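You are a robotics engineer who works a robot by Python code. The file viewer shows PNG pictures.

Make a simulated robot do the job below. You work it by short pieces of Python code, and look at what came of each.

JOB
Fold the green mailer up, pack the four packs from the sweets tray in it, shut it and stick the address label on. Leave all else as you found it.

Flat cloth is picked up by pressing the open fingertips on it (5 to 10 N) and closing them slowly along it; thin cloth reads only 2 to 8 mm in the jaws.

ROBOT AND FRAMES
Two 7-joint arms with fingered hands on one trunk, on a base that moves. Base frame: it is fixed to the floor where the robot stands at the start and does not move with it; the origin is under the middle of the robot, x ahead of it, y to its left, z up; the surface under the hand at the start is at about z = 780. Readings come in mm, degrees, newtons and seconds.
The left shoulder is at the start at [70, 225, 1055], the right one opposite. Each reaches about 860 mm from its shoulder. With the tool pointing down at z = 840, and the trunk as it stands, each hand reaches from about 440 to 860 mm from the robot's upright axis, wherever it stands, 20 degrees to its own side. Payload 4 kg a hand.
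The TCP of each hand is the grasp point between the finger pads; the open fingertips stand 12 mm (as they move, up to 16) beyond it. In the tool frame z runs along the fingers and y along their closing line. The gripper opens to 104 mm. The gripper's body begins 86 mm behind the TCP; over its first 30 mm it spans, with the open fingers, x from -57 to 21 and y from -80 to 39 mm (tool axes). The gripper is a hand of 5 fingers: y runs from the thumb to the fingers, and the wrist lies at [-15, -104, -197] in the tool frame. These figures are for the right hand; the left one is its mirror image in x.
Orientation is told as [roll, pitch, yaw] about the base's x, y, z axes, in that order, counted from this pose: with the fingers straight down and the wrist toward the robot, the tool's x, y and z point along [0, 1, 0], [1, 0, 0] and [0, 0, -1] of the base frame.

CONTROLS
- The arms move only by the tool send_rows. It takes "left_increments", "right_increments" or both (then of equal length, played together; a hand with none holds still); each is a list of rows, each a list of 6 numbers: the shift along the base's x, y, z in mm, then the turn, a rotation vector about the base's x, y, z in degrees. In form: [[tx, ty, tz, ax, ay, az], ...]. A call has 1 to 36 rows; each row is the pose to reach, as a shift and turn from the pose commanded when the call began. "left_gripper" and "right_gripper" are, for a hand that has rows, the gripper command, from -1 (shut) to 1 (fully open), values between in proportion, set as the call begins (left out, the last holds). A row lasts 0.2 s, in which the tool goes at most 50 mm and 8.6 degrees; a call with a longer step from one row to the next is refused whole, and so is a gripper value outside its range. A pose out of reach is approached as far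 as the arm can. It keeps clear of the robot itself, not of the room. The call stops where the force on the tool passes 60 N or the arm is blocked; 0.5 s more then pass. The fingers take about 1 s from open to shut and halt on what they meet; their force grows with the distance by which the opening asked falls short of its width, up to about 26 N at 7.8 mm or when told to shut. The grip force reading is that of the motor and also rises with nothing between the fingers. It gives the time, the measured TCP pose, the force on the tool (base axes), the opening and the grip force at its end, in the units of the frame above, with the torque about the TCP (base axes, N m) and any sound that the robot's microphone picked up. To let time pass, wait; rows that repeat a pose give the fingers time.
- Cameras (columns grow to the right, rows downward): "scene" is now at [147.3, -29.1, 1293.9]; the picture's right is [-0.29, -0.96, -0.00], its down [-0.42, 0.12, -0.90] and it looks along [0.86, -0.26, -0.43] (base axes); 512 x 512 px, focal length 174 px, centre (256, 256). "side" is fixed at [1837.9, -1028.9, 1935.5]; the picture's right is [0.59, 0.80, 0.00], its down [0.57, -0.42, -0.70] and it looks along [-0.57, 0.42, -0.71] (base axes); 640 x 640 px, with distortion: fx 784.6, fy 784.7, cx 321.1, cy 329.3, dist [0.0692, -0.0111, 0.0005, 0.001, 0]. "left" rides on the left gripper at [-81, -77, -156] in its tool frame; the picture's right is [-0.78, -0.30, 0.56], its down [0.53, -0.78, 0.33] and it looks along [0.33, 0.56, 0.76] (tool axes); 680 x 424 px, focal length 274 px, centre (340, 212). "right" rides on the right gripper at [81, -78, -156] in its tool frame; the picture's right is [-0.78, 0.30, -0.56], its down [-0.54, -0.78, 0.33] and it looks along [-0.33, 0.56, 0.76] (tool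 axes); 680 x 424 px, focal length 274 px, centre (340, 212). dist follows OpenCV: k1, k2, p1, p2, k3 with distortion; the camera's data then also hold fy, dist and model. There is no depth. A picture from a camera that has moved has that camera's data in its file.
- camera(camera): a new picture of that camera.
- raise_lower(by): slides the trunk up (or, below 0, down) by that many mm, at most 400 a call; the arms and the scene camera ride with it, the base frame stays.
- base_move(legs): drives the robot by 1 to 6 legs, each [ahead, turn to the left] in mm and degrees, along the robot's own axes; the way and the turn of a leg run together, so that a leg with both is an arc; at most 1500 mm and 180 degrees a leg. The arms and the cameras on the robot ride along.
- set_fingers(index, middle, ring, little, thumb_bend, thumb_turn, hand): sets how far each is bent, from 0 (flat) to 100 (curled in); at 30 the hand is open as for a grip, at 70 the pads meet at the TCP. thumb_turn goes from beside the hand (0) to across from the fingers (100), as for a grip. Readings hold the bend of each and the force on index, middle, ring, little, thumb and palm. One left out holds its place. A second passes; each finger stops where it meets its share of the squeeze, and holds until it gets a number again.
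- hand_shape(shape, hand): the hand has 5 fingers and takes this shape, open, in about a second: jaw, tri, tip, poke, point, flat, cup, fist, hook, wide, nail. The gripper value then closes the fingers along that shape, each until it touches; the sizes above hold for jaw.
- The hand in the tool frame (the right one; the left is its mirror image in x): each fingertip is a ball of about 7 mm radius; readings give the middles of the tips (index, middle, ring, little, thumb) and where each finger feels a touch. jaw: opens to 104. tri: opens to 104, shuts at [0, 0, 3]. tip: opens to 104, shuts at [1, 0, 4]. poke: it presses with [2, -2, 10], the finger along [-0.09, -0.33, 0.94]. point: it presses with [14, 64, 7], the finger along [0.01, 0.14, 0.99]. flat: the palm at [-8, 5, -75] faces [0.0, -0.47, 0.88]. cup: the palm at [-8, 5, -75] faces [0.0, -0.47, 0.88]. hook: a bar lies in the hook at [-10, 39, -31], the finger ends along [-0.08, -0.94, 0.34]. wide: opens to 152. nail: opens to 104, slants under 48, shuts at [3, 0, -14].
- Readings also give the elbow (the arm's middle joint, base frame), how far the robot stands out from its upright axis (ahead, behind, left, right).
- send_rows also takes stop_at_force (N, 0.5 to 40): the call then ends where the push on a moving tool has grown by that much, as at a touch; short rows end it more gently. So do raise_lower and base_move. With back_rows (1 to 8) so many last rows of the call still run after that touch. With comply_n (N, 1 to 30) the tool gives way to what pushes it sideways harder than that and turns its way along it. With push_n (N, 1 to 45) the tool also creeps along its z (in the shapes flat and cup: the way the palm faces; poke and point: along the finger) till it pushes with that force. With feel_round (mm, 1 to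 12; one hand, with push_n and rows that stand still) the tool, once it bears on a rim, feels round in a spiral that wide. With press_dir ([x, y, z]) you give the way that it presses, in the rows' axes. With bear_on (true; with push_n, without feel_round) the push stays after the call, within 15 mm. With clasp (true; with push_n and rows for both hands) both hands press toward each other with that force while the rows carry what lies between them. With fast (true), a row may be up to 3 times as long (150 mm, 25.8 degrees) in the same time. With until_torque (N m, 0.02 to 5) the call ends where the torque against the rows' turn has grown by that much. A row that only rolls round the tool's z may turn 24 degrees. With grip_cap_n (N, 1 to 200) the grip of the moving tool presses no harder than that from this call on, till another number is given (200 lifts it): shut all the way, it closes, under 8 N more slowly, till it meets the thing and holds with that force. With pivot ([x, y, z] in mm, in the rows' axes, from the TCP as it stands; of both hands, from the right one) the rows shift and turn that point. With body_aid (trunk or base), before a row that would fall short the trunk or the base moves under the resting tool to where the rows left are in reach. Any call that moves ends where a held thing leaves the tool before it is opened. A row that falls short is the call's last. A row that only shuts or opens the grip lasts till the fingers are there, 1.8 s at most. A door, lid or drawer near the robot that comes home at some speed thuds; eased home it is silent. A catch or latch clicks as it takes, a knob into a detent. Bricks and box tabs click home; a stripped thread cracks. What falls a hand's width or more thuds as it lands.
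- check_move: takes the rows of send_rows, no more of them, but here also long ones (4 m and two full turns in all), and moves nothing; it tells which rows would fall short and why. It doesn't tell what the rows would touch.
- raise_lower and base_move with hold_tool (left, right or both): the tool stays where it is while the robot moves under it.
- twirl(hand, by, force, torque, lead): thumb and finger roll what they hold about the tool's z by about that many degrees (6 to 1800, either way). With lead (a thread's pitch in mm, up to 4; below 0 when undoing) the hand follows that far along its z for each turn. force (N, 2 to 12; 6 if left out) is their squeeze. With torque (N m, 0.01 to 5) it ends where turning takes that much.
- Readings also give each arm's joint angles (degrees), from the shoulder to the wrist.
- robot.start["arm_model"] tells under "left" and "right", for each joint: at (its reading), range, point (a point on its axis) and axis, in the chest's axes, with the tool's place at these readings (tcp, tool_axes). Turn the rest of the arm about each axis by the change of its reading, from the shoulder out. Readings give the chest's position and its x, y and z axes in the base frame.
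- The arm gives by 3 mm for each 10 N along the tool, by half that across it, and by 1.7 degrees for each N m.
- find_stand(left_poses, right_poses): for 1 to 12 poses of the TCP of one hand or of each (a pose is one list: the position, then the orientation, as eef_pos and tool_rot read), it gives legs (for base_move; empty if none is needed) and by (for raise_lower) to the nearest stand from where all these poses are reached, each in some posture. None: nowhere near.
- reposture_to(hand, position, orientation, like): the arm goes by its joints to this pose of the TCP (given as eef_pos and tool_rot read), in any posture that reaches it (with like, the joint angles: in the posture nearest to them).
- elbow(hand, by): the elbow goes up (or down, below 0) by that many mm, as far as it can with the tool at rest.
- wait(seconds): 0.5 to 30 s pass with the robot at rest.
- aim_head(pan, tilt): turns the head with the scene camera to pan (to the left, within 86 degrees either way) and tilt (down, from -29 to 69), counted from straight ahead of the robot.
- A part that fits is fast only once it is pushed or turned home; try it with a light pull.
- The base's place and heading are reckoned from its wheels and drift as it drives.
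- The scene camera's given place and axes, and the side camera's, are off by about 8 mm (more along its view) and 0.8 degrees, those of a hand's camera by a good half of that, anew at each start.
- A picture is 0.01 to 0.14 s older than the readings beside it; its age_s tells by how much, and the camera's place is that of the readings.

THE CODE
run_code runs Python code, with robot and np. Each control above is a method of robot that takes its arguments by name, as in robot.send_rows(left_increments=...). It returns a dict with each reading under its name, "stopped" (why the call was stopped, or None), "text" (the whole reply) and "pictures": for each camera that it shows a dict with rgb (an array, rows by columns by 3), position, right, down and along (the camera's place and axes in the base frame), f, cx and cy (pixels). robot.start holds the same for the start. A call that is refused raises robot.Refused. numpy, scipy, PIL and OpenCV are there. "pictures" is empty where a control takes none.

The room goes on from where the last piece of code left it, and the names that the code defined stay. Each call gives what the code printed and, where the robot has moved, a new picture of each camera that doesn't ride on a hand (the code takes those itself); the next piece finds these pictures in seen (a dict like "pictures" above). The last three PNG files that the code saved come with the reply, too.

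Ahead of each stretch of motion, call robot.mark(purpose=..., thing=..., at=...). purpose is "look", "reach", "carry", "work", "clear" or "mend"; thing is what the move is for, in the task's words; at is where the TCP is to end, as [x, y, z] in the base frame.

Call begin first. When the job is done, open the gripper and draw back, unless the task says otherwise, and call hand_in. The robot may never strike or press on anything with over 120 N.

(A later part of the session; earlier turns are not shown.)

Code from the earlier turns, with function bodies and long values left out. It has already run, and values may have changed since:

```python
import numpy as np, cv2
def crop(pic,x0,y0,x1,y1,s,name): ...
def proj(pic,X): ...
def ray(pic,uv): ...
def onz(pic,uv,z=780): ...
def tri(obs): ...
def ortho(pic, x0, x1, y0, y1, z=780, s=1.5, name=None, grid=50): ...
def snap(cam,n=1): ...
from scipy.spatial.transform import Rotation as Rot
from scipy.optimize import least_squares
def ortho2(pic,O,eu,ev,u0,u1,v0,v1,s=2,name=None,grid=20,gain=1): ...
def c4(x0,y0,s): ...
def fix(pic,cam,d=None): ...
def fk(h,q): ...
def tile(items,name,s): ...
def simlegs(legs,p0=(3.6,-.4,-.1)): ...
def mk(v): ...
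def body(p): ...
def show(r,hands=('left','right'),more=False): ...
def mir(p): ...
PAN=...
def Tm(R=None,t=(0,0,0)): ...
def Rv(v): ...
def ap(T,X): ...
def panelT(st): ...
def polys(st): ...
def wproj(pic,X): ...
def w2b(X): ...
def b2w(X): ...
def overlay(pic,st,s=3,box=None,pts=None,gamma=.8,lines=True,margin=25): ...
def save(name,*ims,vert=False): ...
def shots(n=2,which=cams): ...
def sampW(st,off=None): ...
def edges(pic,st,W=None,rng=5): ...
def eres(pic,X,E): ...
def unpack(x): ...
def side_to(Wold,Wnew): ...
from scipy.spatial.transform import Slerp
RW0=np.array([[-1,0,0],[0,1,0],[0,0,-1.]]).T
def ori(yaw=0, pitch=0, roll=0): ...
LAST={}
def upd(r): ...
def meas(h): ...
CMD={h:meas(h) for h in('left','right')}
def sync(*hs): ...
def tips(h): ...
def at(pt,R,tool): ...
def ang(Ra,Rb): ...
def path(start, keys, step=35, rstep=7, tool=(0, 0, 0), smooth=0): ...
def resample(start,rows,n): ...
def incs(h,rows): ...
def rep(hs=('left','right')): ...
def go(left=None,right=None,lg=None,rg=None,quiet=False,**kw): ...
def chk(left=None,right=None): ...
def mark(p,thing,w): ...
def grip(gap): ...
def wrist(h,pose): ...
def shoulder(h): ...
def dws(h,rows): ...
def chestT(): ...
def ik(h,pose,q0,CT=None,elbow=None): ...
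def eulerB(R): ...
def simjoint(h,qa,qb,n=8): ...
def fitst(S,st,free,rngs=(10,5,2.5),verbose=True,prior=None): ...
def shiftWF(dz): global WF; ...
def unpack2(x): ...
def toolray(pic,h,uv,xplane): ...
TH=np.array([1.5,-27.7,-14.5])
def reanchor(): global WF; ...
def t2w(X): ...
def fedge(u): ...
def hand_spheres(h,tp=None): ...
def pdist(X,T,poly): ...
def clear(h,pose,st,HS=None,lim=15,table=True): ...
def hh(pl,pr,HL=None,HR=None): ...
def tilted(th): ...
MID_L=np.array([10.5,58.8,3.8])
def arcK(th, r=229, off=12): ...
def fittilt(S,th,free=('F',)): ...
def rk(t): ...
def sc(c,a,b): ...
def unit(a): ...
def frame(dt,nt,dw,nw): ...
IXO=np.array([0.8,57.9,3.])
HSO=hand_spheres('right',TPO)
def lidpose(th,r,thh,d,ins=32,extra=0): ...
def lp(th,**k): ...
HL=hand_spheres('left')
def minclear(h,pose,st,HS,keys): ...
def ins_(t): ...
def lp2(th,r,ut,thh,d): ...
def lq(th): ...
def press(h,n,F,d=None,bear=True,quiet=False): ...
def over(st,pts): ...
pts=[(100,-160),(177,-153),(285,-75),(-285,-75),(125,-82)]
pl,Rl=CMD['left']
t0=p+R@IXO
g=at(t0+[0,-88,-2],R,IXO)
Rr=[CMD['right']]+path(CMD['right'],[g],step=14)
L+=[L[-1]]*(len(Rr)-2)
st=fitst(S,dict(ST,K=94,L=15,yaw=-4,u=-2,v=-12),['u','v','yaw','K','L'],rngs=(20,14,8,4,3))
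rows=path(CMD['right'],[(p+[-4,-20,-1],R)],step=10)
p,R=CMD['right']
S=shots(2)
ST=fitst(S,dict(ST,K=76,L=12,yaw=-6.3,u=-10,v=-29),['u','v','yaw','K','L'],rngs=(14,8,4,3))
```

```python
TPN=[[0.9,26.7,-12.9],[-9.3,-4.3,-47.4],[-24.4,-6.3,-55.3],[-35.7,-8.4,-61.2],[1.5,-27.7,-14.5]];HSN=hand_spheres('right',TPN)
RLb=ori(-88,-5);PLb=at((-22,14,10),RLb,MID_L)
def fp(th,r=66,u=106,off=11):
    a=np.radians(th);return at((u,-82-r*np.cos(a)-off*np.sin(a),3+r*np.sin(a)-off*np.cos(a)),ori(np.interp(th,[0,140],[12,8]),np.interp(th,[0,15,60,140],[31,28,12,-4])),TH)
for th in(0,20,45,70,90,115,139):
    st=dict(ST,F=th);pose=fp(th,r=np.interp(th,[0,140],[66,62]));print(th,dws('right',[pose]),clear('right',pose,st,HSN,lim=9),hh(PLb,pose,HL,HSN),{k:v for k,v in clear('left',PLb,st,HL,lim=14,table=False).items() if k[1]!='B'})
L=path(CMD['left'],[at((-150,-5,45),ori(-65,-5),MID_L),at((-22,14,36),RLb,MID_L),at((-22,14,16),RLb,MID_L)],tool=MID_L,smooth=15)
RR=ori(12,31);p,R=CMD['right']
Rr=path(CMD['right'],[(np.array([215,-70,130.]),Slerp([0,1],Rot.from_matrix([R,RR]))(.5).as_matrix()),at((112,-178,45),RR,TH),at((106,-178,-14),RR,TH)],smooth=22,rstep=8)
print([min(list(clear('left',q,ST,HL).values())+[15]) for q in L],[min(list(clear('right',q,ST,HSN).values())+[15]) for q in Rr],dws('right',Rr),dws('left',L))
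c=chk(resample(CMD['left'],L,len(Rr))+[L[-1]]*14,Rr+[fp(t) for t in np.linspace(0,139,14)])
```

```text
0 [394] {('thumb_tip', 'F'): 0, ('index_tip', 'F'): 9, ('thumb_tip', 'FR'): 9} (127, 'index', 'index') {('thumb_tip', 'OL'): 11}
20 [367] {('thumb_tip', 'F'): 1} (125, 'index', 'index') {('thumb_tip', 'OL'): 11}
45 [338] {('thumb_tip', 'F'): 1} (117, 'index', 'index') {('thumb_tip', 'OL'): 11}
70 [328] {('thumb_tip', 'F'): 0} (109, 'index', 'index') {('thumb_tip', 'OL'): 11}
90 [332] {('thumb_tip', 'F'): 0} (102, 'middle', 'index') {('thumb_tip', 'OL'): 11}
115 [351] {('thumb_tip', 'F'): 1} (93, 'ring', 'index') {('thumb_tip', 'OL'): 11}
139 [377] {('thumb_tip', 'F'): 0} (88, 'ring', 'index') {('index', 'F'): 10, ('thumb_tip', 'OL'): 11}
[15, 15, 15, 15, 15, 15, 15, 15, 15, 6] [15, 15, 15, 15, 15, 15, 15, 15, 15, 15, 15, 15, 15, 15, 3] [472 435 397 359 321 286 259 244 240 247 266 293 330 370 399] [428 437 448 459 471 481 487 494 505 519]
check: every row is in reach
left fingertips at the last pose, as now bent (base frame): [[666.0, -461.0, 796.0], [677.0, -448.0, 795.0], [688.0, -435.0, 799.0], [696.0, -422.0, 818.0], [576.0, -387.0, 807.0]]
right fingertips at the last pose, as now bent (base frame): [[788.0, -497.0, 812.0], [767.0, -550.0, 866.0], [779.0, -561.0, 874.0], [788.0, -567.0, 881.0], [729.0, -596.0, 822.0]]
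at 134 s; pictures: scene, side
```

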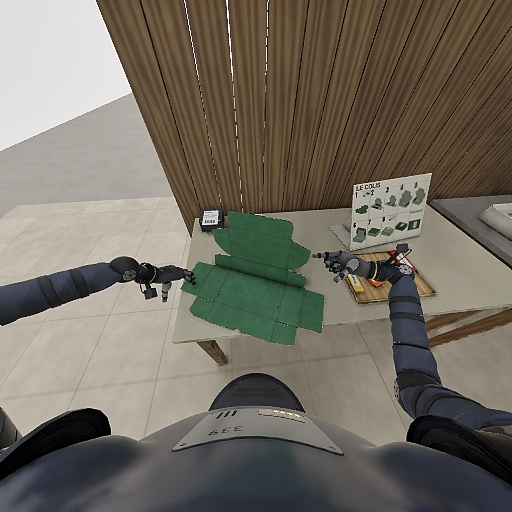

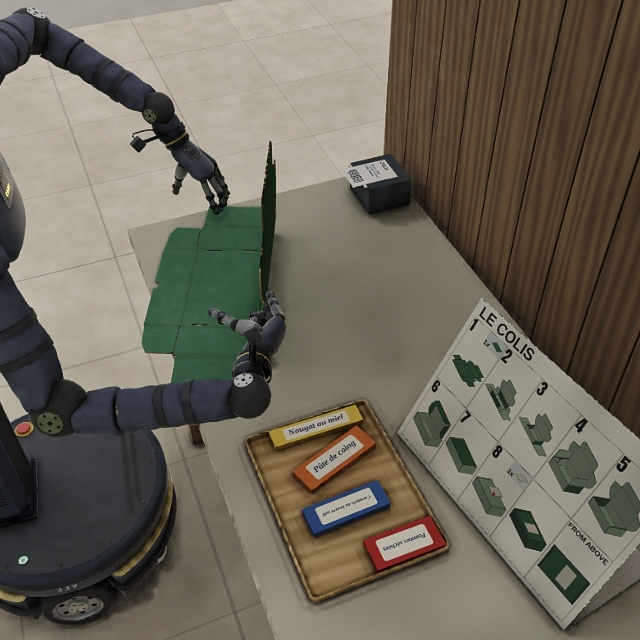

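```python
Rr=path(CMD['right'],[(np.array([205,-65,100.]),Slerp([0,1],Rot.from_matrix([R,RR]))(.5).as_matrix()),at((112,-178,38),RR,TH),at((106,-178,-15),RR,TH)],smooth=22,rstep=8)
print([min(list(clear('right',q,ST,HSN).values())+[15]) for q in Rr],dws('right',Rr))
c=chk(L,Rr)
if 'every row' in c['text'] and min(min(list(clear('right',q,ST,HSN).values())+[15]) for q in Rr[:-1])>8:
    mark('reach','front wall of the green mailer',Rr[-1][0])
    go(L,Rr,rg=grip(40))
    press('left',5,20);print(tips('left').round(1),tips('right').round(1),meas('right')[0]-CMD['right'][0])
    S=shots(1);ST=fitst(S,ST,['u','v','yaw'],rngs=(5,3))
    save('a.png',overlay(S['right'],ST,1.5,[0,0,680,424]))
```

```text
[15, 15, 15, 15, 15, 15, 15, 15, 15, 15, 15, 15, 15, 2] [473 436 399 363 329 298 276 264 263 273 295 325 368 400]
check: every row is in reach
left fingertips at the last pose, as now bent (base frame): [[666.0, -461.0, 796.0], [677.0, -448.0, 795.0], [688.0, -435.0, 799.0], [696.0, -422.0, 818.0], [576.0, -387.0, 807.0]]
right fingertips at the last pose, as now bent (base frame): [[696.0, -604.0, 794.0], [670.0, -677.0, 806.0], [681.0, -691.0, 811.0], [689.0, -700.0, 816.0], [651.0, -694.0, 736.0]]
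t 141.2 stopped: None
  ! left joints allow a turn about the tool's z of: [120.0, -160.0]
  ! right joints allow a turn about the tool's z of: [20.0, -290.0]
  left tcp [-77.2   1.2  23.1] err [ 2.7 -0.3 -1.8] 0.2 F [ 0.4  0.6 -0.7] gap 96.8 fing [0.1, 0.0, 0.0, 0.0, 0.1, 0.1] q [64, 34, -87, 79, 101, -60, -69]
  right tcp [ 101.8 -146.1  -11.1] err [0.9 1.1 2. ] 0.3 F [0.  0.9 0.8] gap 40.6 fing [0.1, 0.1, 0.0, 0.0, 0.1, 0.0] q [-35, 3, -42, 111, -87, -46, 79]
t 142.8 stopped: None
  ! left_mean force: [-2.76, 0.38, 12.54]
  ! left_touch: [-, [7.5, 60.2, 11.3], -, -, -]
  ! right_mean force: [0.08, -0.18, 0.03]
  ! left joints allow a turn about the tool's z of: [120.0, -160.0]
  left tcp [-76.    1.7  18.3] err [0. 0. 0.] 0.0 F [-3.7 -2.2 19.4] gap 96.0 fing [0.0, 19.4, 0.1, 0.0, 0.0, 0.0] q [62, 33, -86, 77, 103, -59, -73]
[[ -17.6   -1.6   12.1]
 [ -19.7   14.5   11.9]
 [ -17.2   31.9   15.4]
 [ -18.8   46.8   35.1]
 [-134.9   -0.6   19.1]] [[  97.8 -131.2   15.9]
 [ 116.4 -170.9   27.6]
 [ 132.4 -174.3   33.6]
 [ 145.4 -175.5   37.3]
 [ 107.3 -177.7  -12.2]] [0.53327403 0.71955882 2.4386023 ]
{'side': 116, 'scene': 119, 'left': 54, 'right': 1} med 0.37 {'u': (0.2, 0.4), 'v': (0.0, 0.1), 'yaw': (0.1, 0.1)}
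at 144 s; pictures: scene, side, a.png
```

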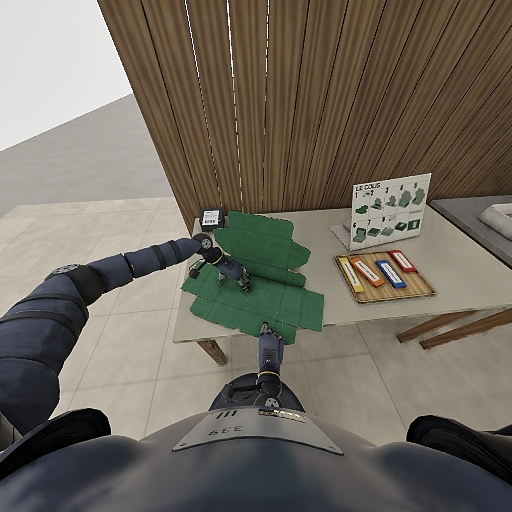

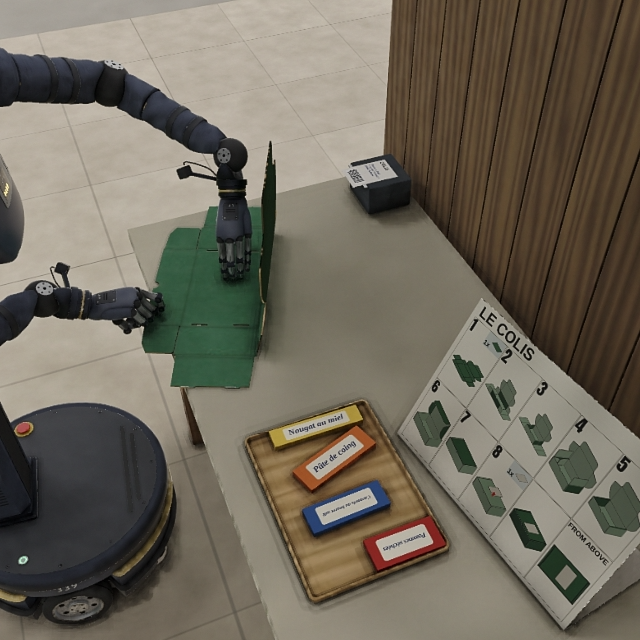

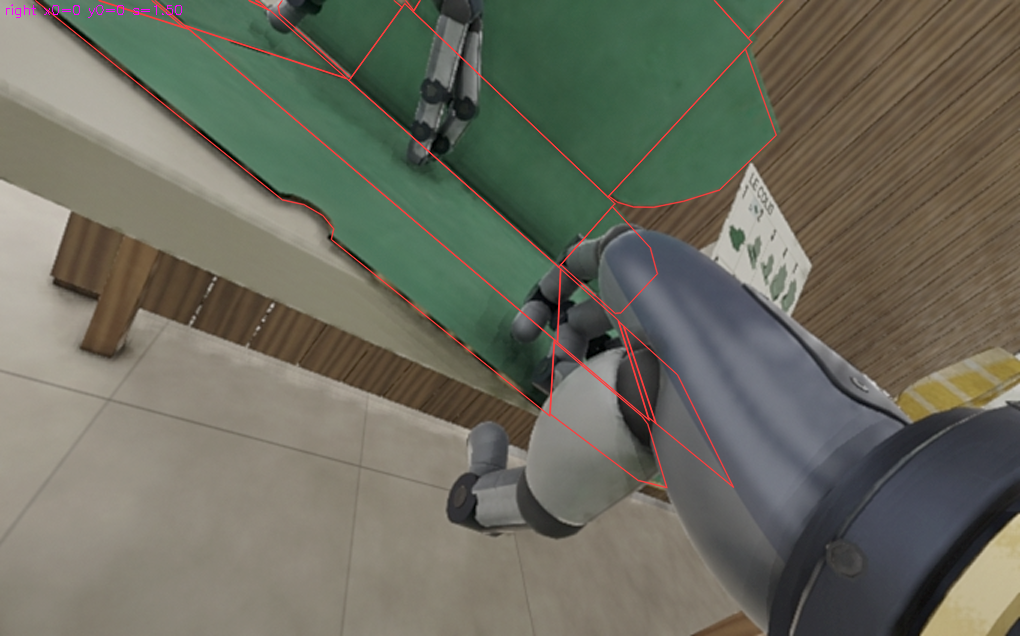

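```python
ks=[at((106,-150,-15),RR,TH)]+[fp(t,r=np.interp(t,[0,140],[67,62])) for t in list(range(4,139,6))+[139]]
rows=path(CMD['right'],ks,tool=TH,step=12,smooth=3,rstep=5)
c=chk(right=rows)
if 'every row' in c['text']:
    mark('work','front wall of the green mailer',rows[-1][0])
    go(right=rows);print(tips('right')[4].round(1),b2w(LAST['right_elbow']))
    S=shots(1);ST=fitst(S,dict(ST,F=137),['F'],rngs=(10,5));ST=fitst(S,ST,['u','v','yaw','F','FR','FL'],rngs=(5,3))
    save('a.png',overlay(S['scene'],ST,800),overlay(S['side'],ST,800));save('b.png',overlay(S['right'],ST,1.5,[0,0,680,424]))
```

```text
check: every row is in reach
right fingertips at the last pose, as now bent (base frame): [[770.0, -523.0, 828.0], [765.0, -553.0, 863.0], [777.0, -563.0, 872.0], [787.0, -570.0, 878.0], [743.0, -571.0, 833.0]]
t 150.1 stopped: None
  ! left_touch: [-, [7.1, 63.7, 10.7], -, -, -]
  ! right_touch: [-, -, -, -, [1.6, -22.7, -8.0]]
  ! right joints allow a turn about the tool's z of: [30.0, -250.0]
  right tcp [105.8 -16.8  37.8] err [ 2.  -1.   2.1] 0.5 F [ 0.4 -1.3  2.9] gap 41.3 fing [0.0, 0.0, 0.0, 0.0, 2.9, 0.1] q [7, 7, -36, 115, -14, -93, 43]
[105.3 -43.8  56.6] [ 372.45289307 -258.90890504  118.27623111]
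{'side': 98, 'scene': 152, 'left': 67, 'right': 13} med 0.97 {'F': (97.5, 9.4)}
{'side': 69, 'scene': 158, 'left': 32, 'right': 14} med 0.46 {'u': (1.7, 0.4), 'v': (2.1, 0.2), 'yaw': (0.4, 0.1), 'F': (88.3, 0.2), 'FR': (-8.8, 5.9), 'FL': (-3.1, 1.2)}
at 151 s; pictures: scene, side, a.png, b.png
```

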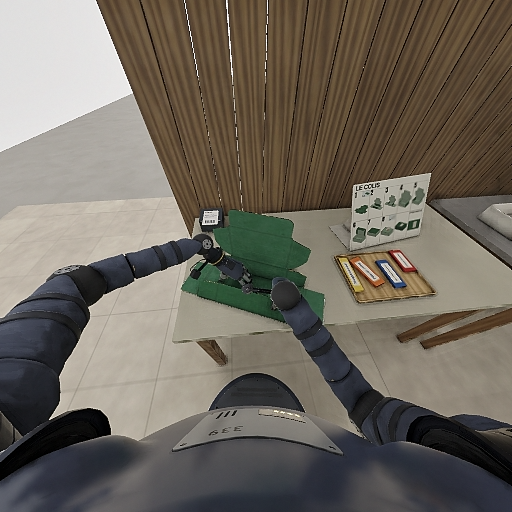

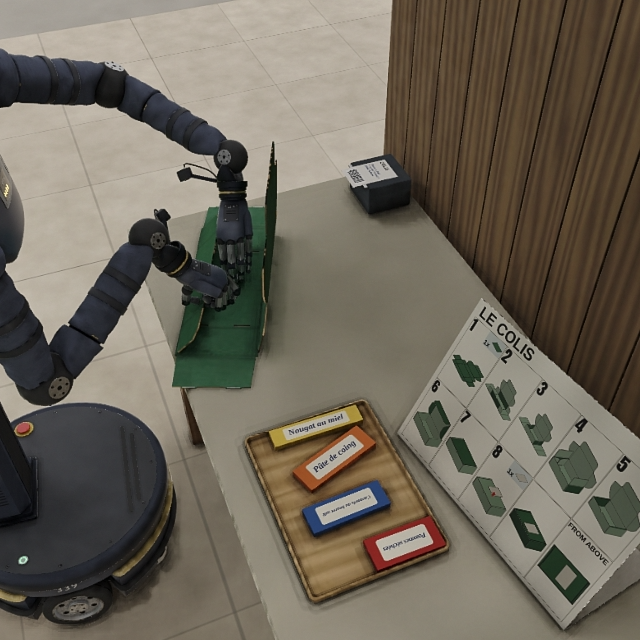

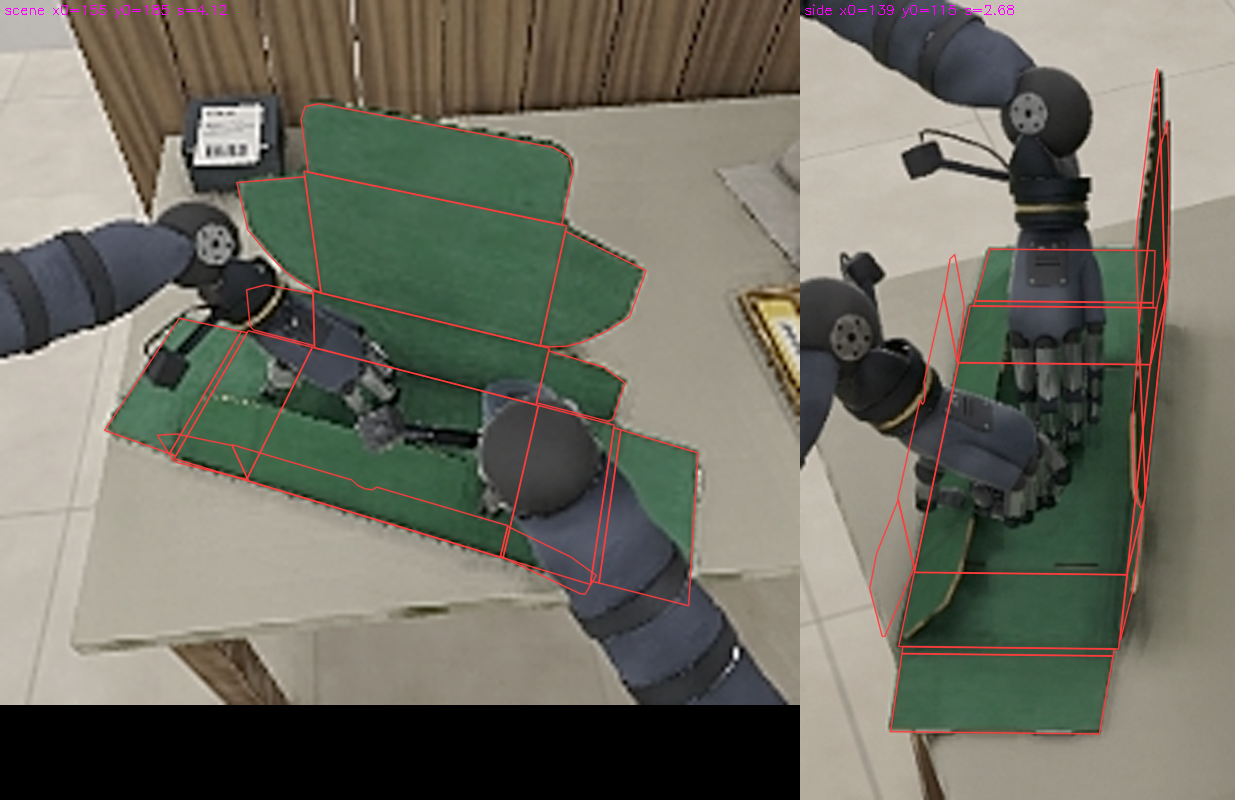

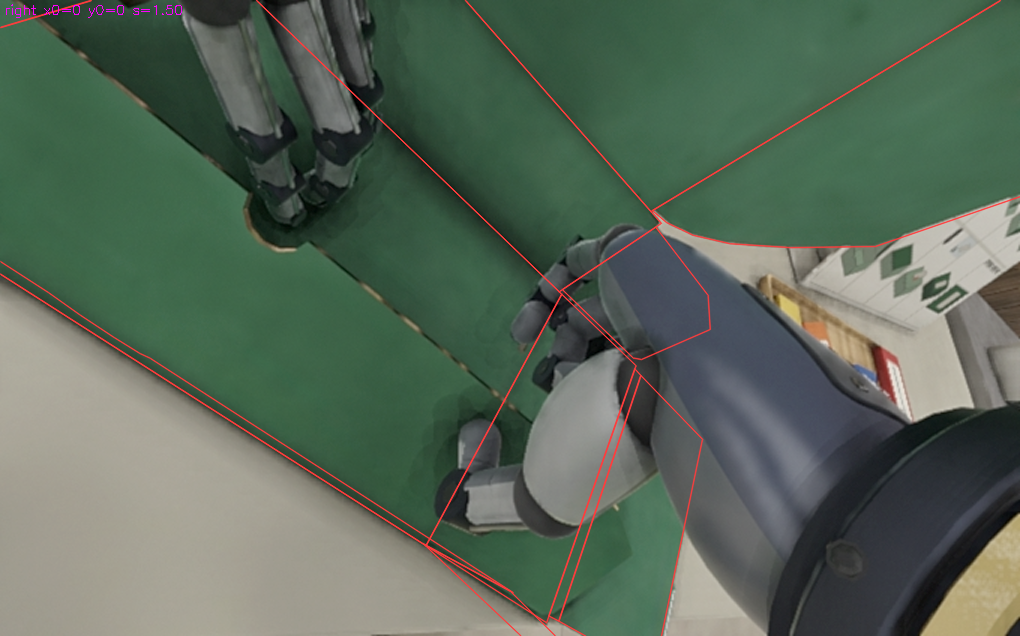

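```python
PAN['F']=('B',(0,-82),(-1,0),[(-123,-82),(123,-82),(123,-160),(11,-160),(7,-152),(0,-149),(-7,-152),(-11,-160),(-123,-160)])
def fitpts(obs,st,free):
    # obs: (pic, pixel, panel, flat uv)
    def f(x):
        s2=dict(st);s2.update(zip(free,x));T=panelT(s2)
        return np.concatenate([wproj(p,ap(T[k],[q[0],q[1],q[2] if len(q)>2 else -1.5]))[0]-uv for p,uv,k,q in obs])
    s=least_squares(f,[st[k] for k in free]);o=dict(st);o.update(zip(free,map(float,s.x)));print({k:round(o[k],1) for k in free},'res',s.fun.round(1));return o
ST.update(F=137.,FR=0.,FL=0.,u=.5,v=.5,yaw=.1)
ST=fitpts([(S['right'],(313/1.5,243/1.5),'F',(11,-160)),(S['right'],(250/1.5,190/1.5),'F',(-11,-160))],ST,['F'])
rows=[fp(t,r=62) for t in(141,143,145)]
go(right=rows+[rows[-1]]);S=shots(1,['right']);save('a.png',overlay(S['right'],dict(ST,F=140),1.5,[0,0,680,424]))
```

```text
{'F': 136.9} res [-2.4 -2.8  1.1  0.8]
t 154.5 stopped: None
  ! left_touch: [-, [7.4, 59.6, 10.1], -, -, -]
  ! right_touch: [-, -, -, -, [0.2, -23.1, -6.8]]
  ! right joints allow a turn about the tool's z of: [40.0, -250.0]
  right tcp [105.2 -12.5  33.2] err [ 1.4 -1.6  2. ] 0.5 F [-0.2 -4.4  5.4] gap 40.6 fing [0.1, 0.0, 0.0, 0.0, 7.2, 0.0] q [10, 10, -40, 114, -10, -93, 48]
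at 155 s; pictures: scene, side, a.png
```

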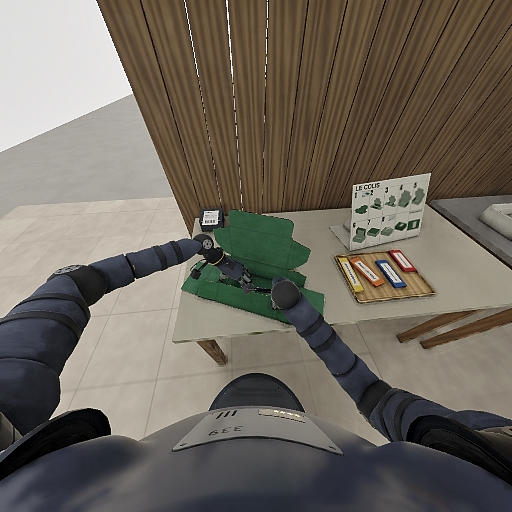

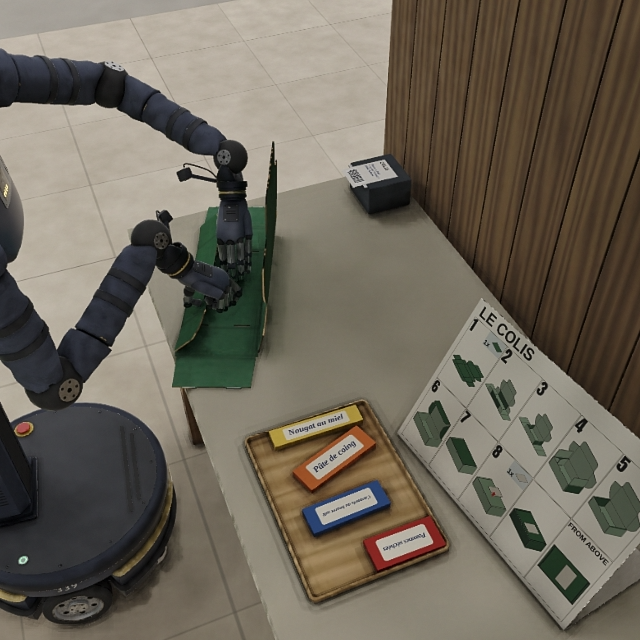

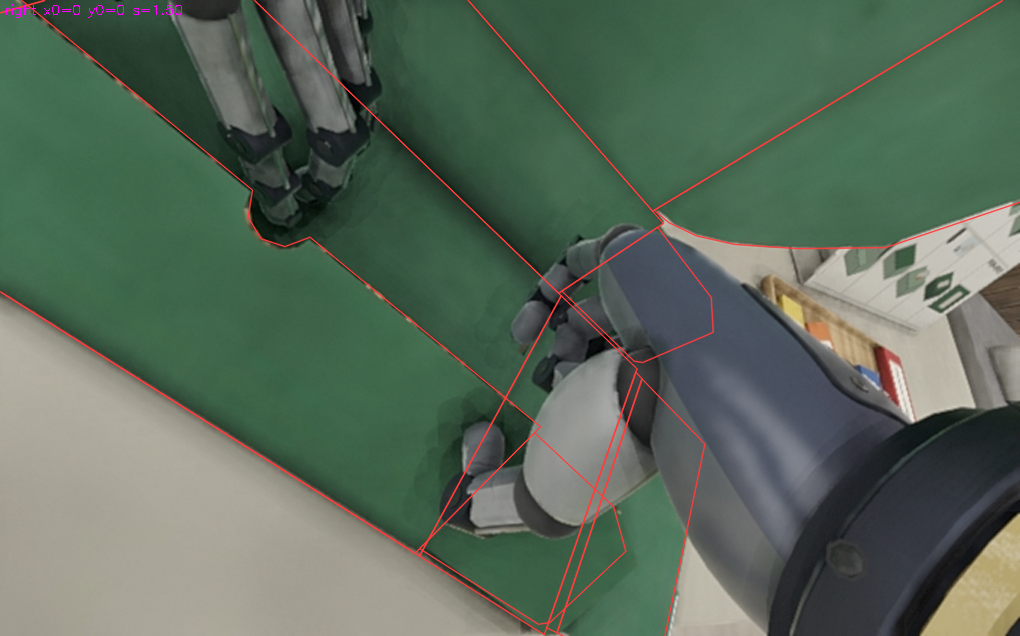

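```python
def fp2(th):
    a=np.radians(th);r=60;off=11;return at((106,-82-r*np.cos(a)-off*np.sin(a),3+r*np.sin(a)-off*np.cos(a)),ori(8,np.interp(th,[65,140],[8,-4])),TH)
mark('clear','front wall of the green mailer',fp2(66)[0])
go(right=path(CMD['right'],[fp2(t) for t in range(138,65,-8)],tool=TH,step=16,smooth=3))
S=shots(2);ST=fitst(S,dict(ST,F=76),['F'],rngs=(8,4));ST=fitst(S,ST,['u','v','yaw','F','K','L'],rngs=(4,3))
save('a.png',overlay(S['scene'],ST,800),overlay(S['side'],ST,800));save('b.png',overlay(S['right'],ST,1.5,[0,0,680,424]),overlay(S['left'],ST,1.5,[0,0,680,424]),vert=True)
```

```text
t 157.8 stopped: None
  ! left_touch: [-, [6.8, 62.4, 10.9], -, -, -]
  ! right joints allow a turn about the tool's z of: [50.0, -310.0]
  right tcp [104.1 -88.6  43.5] err [ 0.7 -1.5  0.7] 0.3 F [0.1 0.2 0.4] gap 40.5 fing [0.1, 0.1, 0.1, 0.1, 0.0, 0.1] q [1, 14, -55, 124, -31, -92, 59]
{'side': 108, 'scene': 92, 'left': 17, 'right': 23} med 0.83 {'F': (76.9, 0.4)}
{'side': 112, 'scene': 93, 'left': 29, 'right': 21} med 0.4 {'u': (2.1, 0.3), 'v': (1.4, 0.4), 'yaw': (0.6, 0.1), 'F': (76.4, 0.5), 'K': (75.7, 0.4), 'L': (11.7, 0.5)}
at 160 s; pictures: scene, side, a.png, b.png
```

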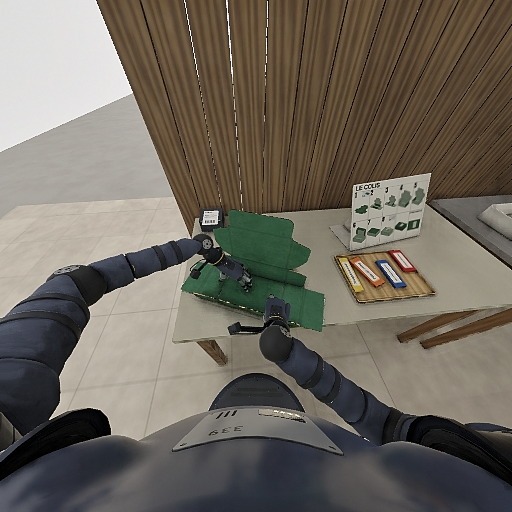

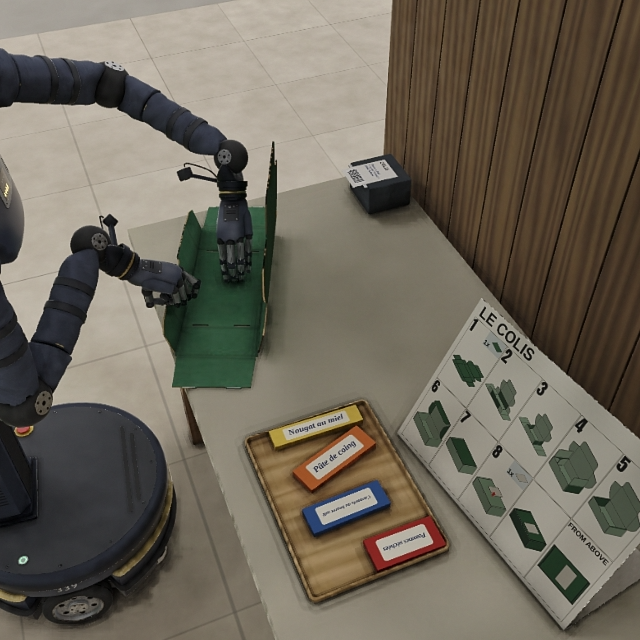

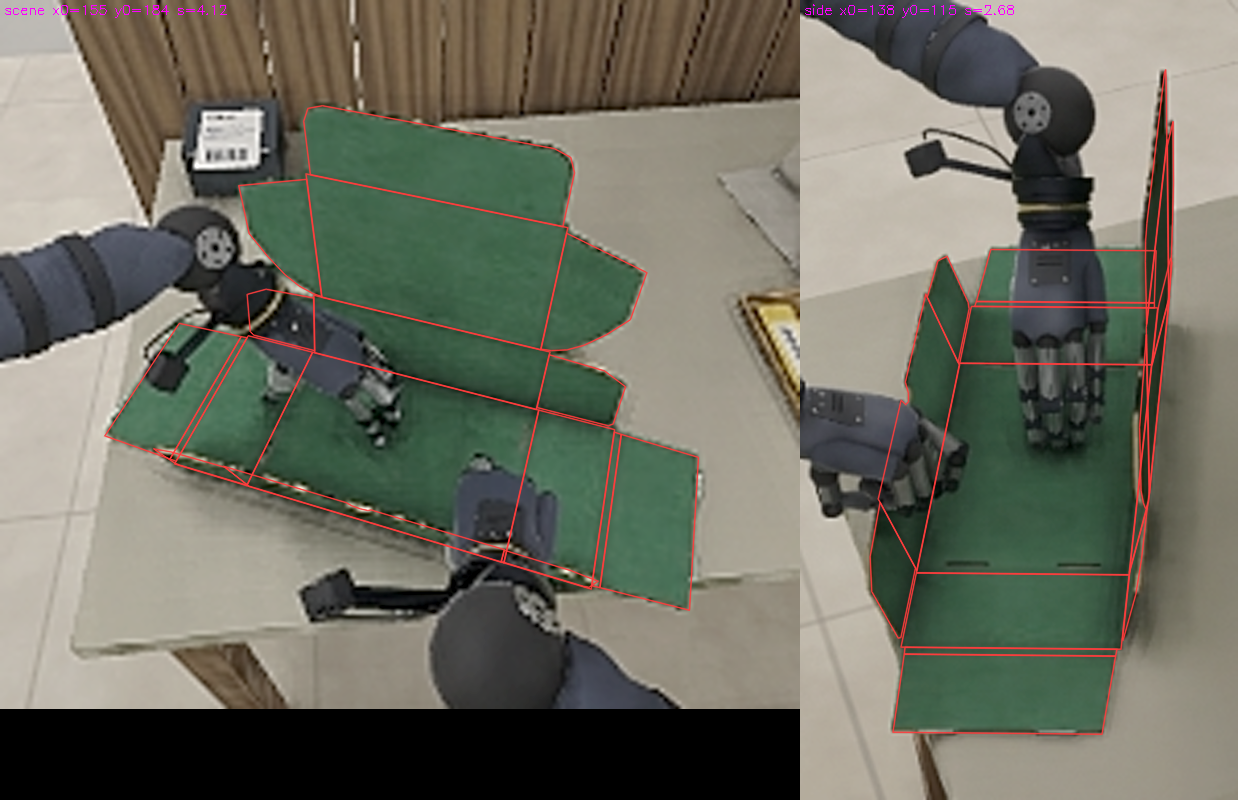

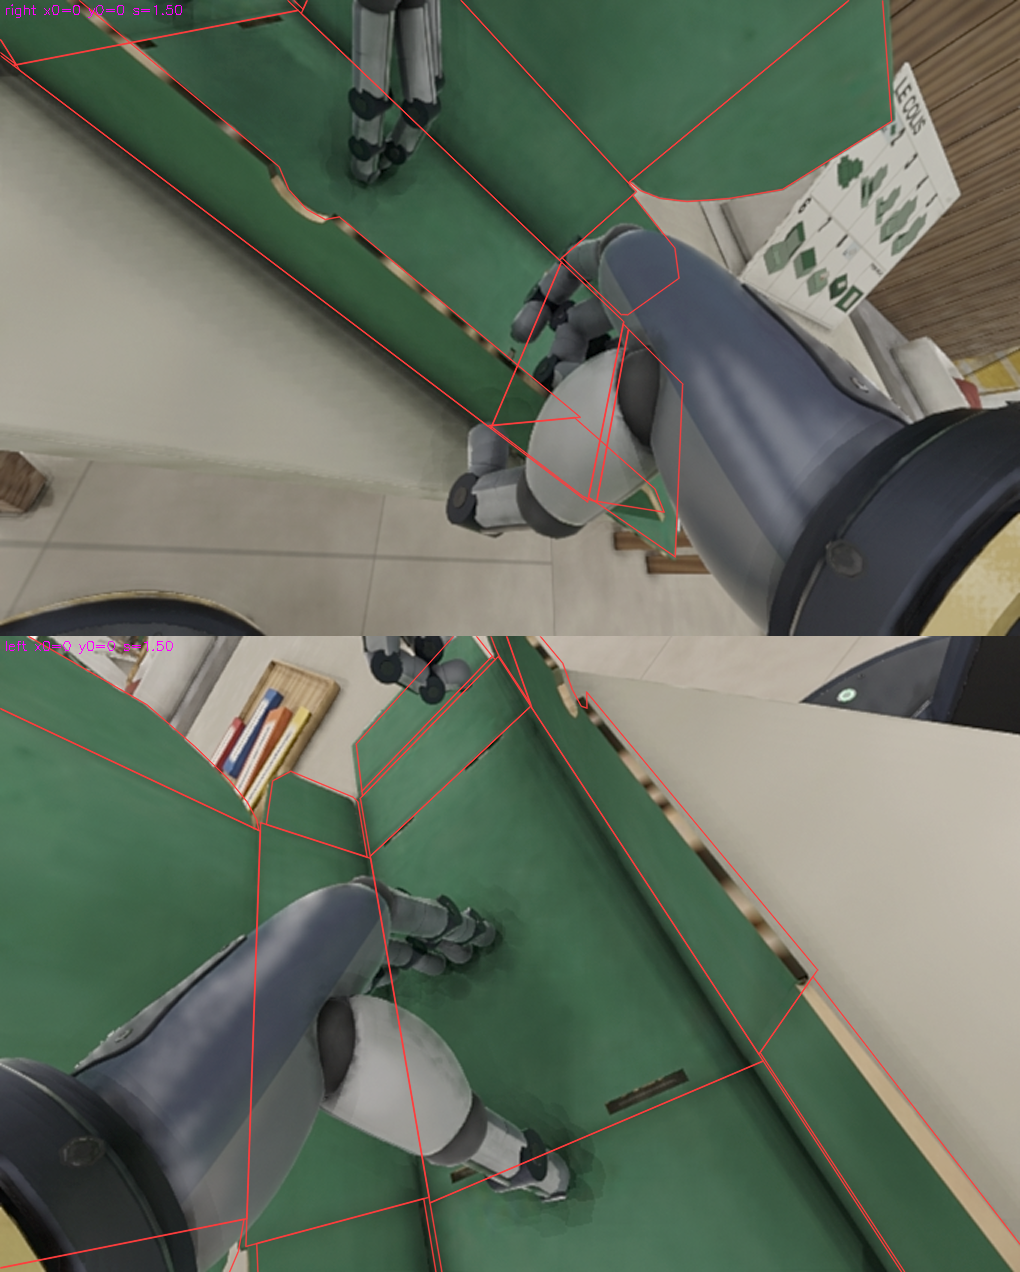

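```python
ST.update(FR=0.,FL=0.,u=1.5,v=1.2,yaw=.5);reanchor()
THO=np.array([-0.4,-59.0,1.6])
def earst(n,al): 
    st=dict(ST);st[n]=al;st[n[0]]=ST[n[0]]+11*np.cos(np.radians(al))*min(1,max(al,0)/10);return st
def earpt(n,al,r=58,h=36,off=11):
    st=earst(n,al);return ap(panelT(st)[n],[(123+r)*(1 if n[1]=='R' else -1),(82+h)*(1 if n[0]=='K' else -1),-off])
def ori2(yaw,pitch,lean): return Rv([0,0,yaw])@Rv([0,lean,0])@Rv([pitch,0,0])@RW0
PLm=meas('left')
def fe(al): return at(earpt('FR',al),ori2(np.interp(al,[0,143],[8,15]),np.interp(al,[0,143],[14,22]),np.interp(al,[0,70,143],[12,25,36])),THO)
for al in(-5,20,50,80,110,130,143):
    pose=fe(al);print(al,earpt('FR',al).round(),dws('right',[pose]),clear('right',pose,earst('FR',al),HSO,lim=12),hh(PLm,pose,HL,HSO))
ST2=dict(ST,FR=76)
def be(al): return at(earpt('KR',al,r=59,h=44,off=10.5),ori2(np.interp(al,[0,143],[0,8]),np.interp(al,[0,143],[-16,-34]),np.interp(al,[0,143],[60,48])),IXO)
for al in(-8,20,50,80,110,130,143):
    pose=be(al);st=earst('KR',al);st['FR']=76;print(al,earpt('KR',al,59,44).round(),dws('right',[pose]),clear('right',pose,st,HSO,lim=12),hh(PLm,pose,HL,HSO))
```

```text
-5 [ 180. -106.   34.] [297] {('thumb', 'FR'): 0, ('thumb_tip', 'FR'): 0} (163, 'ring', 'index_tip')
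20 [181. -75.  39.] [307] {('thumb_tip', 'FR'): 1, ('thumb', 'FR'): 7} (164, 'ring', 'index_tip')
50 [169. -49.  43.] [325] {('thumb_tip', 'FR'): 0, ('thumb', 'FR'): 9} (156, 'ring', 'index_tip')
80 [144. -35.  49.] [339] {('thumb_tip', 'FR'): 0, ('thumb', 'FR'): 9} (137, 'ring', 'index_tip')
110 [113. -37.  55.] [347] {('thumb_tip', 'FR'): 0, ('thumb', 'FR'): 8} (110, 'ring', 'index_tip')
130 [ 94. -47.  55.] [352] {('thumb_tip', 'FR'): 1, ('thumb', 'FR'): 7} (91, 'ring', 'index_tip')
143 [ 83. -55.  53.] [354] {('thumb_tip', 'FR'): 0, ('thumb', 'FR'): 5} (79, 'ring', 'index_tip')
-8 [180. 111.  41.] [452] {('index', 'KR'): -4, ('index_tip', 'KR'): -3} (186, 'ring', 'index_tip')
20 [182.  75.  48.] [427] {('index_tip', 'KR'): 0, ('index', 'KR'): 8} (178, 'ring', 'index_tip')
50 [169.  50.  51.] [413] {('index_tip', 'KR'): 0} (161, 'ring', 'index_tip')
80 [144.  37.  58.] [408] {('index_tip', 'KR'): 1} (136, 'ring', 'index_tip')
110 [113.  39.  63.] [421] {('index_tip', 'KR'): 0, ('index', 'KR'): 11} (106, 'ring', 'index_tip')
130 [94. 49. 63.] [441] {('index_tip', 'KR'): 1, ('index', 'KR'): 7} (88, 'ring', 'index_tip')
143 [83. 59. 61.] [458] {('index_tip', 'KR'): 0, ('index', 'KR'): 3, ('palm', 'DR'): 9} (79, 'ring', 'index_tip')
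at 160 s; pictures: none, as the robot has not moved
```

```python
def mc(h,rows,st,HS,skip=()):
    out=[]
    for q in rows:
        c=[v for k,v in clear(h,q,st,HS).items() if k[1] not in skip];out.append(min(c+[15]))
    return out
f0=fe(-5);f0=(f0[0]+[0,-9,0],f0[1])
T1=path(CMD['right'],[(CMD['right'][0]+[25,8,10],ori2(8,11,4)),(f0[0]+[-10,0,10],f0[1]),f0],step=16,smooth=8)
print(mc('right',T1,ST,HSO),mc('right',T1,ST,HSN))
arc=path(f0,[fe(a) for a in list(range(0,143,8))+[143]],tool=THO,step=14,smooth=3)
c=chk(right=T1+arc)
```

```text
[3, 9, 15, 15, 14, 14] [2, 3, -4, -7, -8, -7]
check: every row is in reach
right fingertips at the last pose, as now bent (base frame): [[772.0, -508.0, 872.0], [774.0, -553.0, 882.0], [787.0, -565.0, 877.0], [798.0, -573.0, 874.0], [742.0, -551.0, 856.0]]
at 163 s; pictures: scene, side
```

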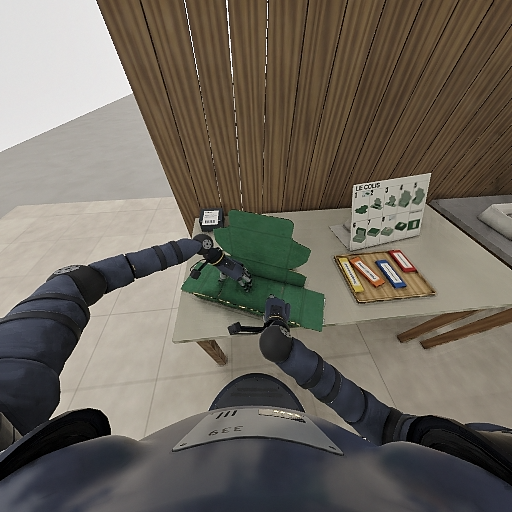

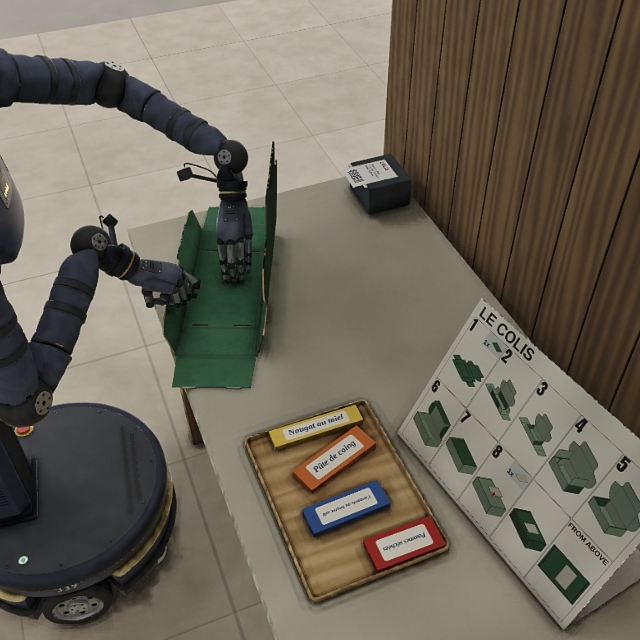

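```python
T1=path(CMD['right'],[(CMD['right'][0]+[35,3,8],ori2(8,11,4)),(f0[0]+[-8,-2,8],f0[1]),f0],step=14,smooth=8)
mark('work','front right ear of the green mailer',arc[-1][0])
go(right=T1+arc,rg=1);print(tips('right')[4].round(1))
S=shots(1);st=earst('FR',141)
save('a.png',overlay(S['scene'],st,800),overlay(S['side'],st,800));save('b.png',overlay(S['right'],st,1.5,[0,0,680,424]),overlay(S['left'],st,1.5,[0,0,680,424]),vert=True)
```

```text
t 167.0 stopped: None
  ! left_touch: [-, [6.7, 61.6, 11.7], -, -, -]
  ! right_touch: [-, -, -, -, [5.2, -60.5, 8.3]]
  ! right joints allow a turn about the tool's z of: [60.0, -320.0]
  right tcp [84.1  1.2 71.8] err [ 1.7  0.8 -0.5] 0.3 F [ 0.5 -0.2  0.2] gap 88.0 fing [0.1, 0.0, 0.0, 0.0, 0.6, 0.1] q [-3, 27, -39, 121, -19, -45, 82]
[ 83.7 -50.1  54.3]
at 168 s; pictures: scene, side, a.png, b.png
```

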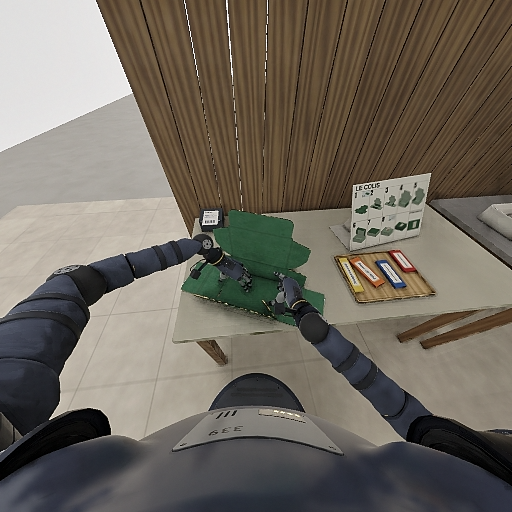

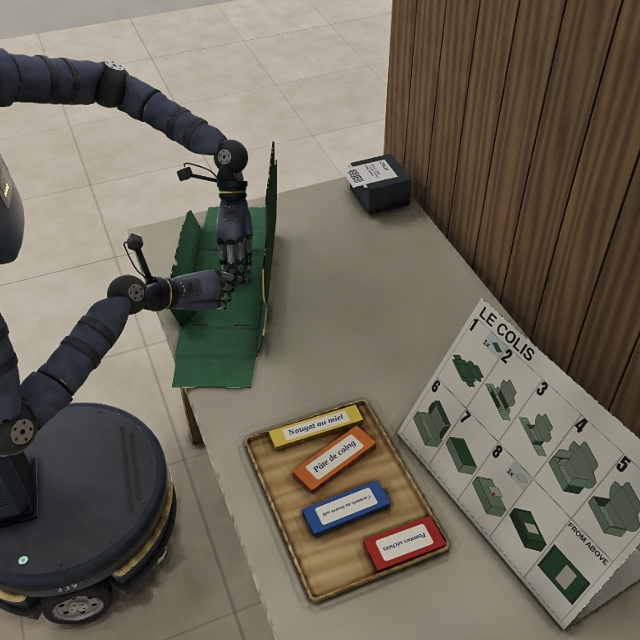

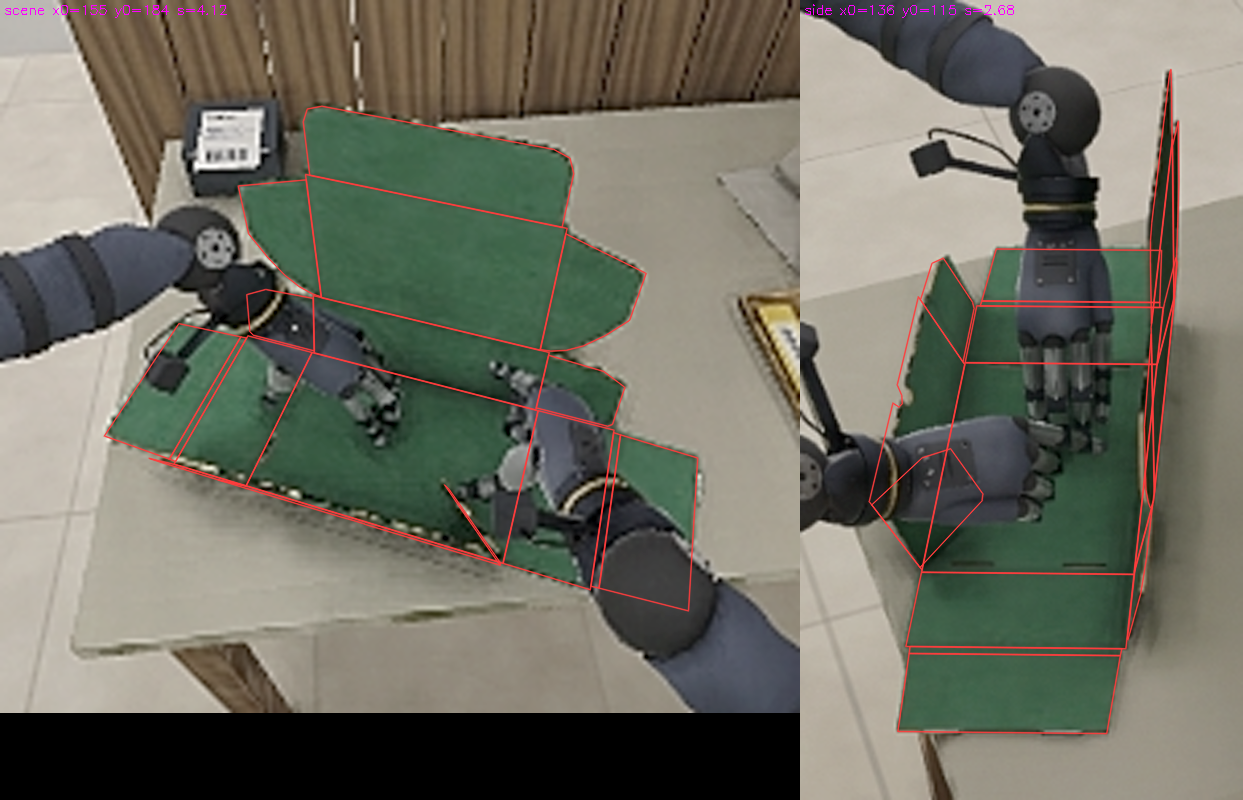

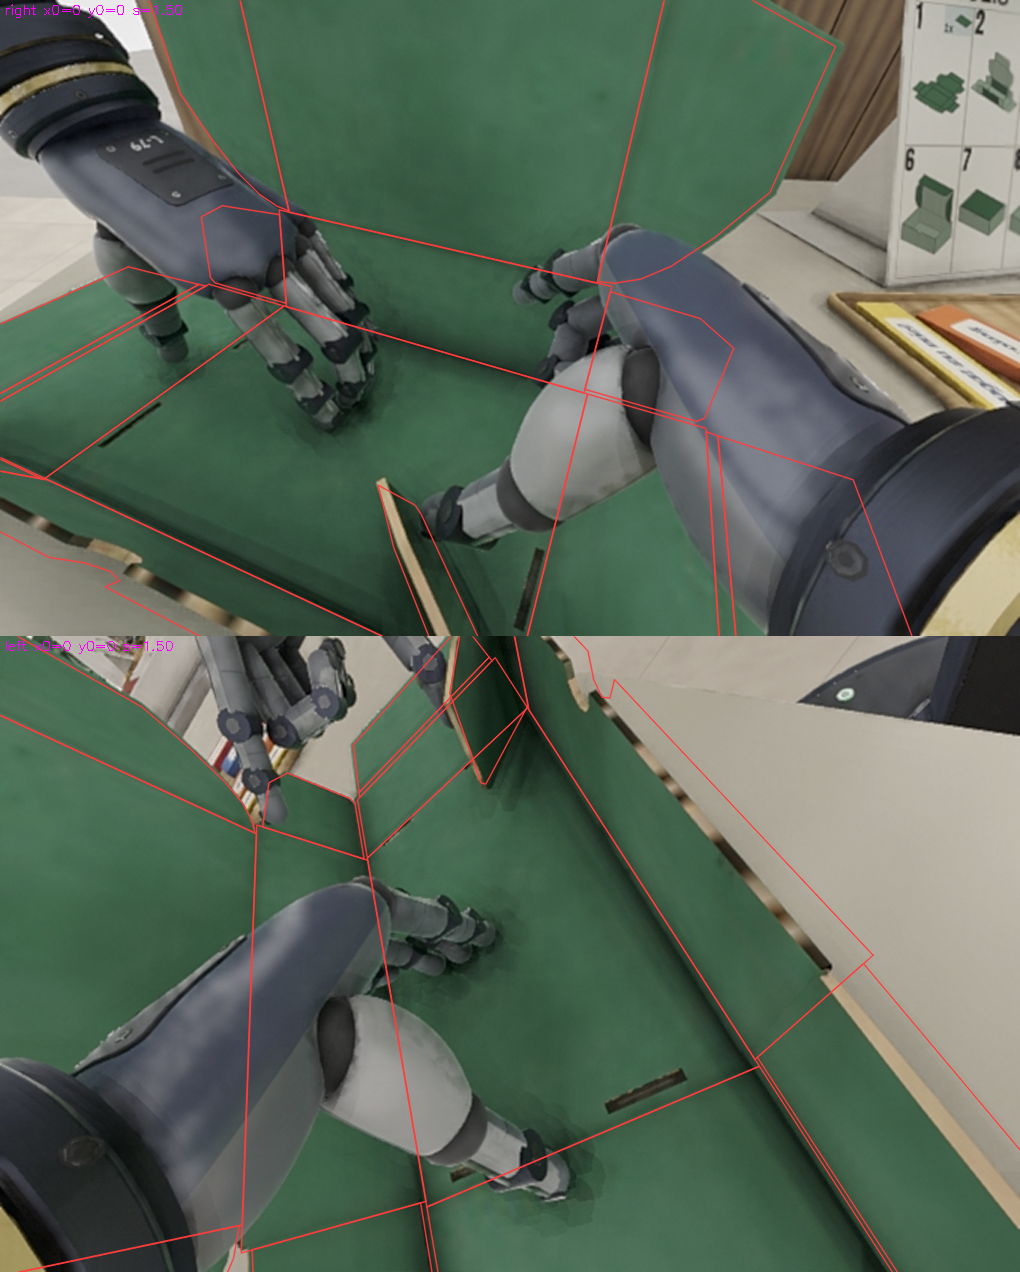

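```python
def fe(al): return at(earpt('FR',al),ori2(np.interp(al,[0,143],[8,15]),np.interp(al,[0,143,160],[14,22,20]),np.interp(al,[0,70,143,160],[12,25,36,38])),THO)
go(right=[fe(147),fe(151),fe(151)]);S=shots(1,['right','left'])
st=dict(ST,FR=147,F=73)
save('b.png',overlay(S['right'],st,1.5,[0,0,680,424]),overlay(S['left'],st,1.5,[0,0,680,424]),vert=True)
```

```text
t 171.4 stopped: None
  ! left_touch: [-, [7.3, 62.6, 11.4], -, -, -]
  ! right_touch: [-, -, -, -, [5.2, -59.3, 8.4]]
  ! right joints allow a turn about the tool's z of: [60.0, -320.0]
  right tcp [78.8 -6.  70.7] err [ 2.4 -0.6  1.3] 0.3 F [ 0.4 -0.2 -0.6] gap 86.0 fing [0.0, 0.0, 0.0, 0.0, 0.5, 0.0] q [-3, 26, -39, 120, -18, -44, 82]
at 172 s; pictures: scene, side, b.png
```

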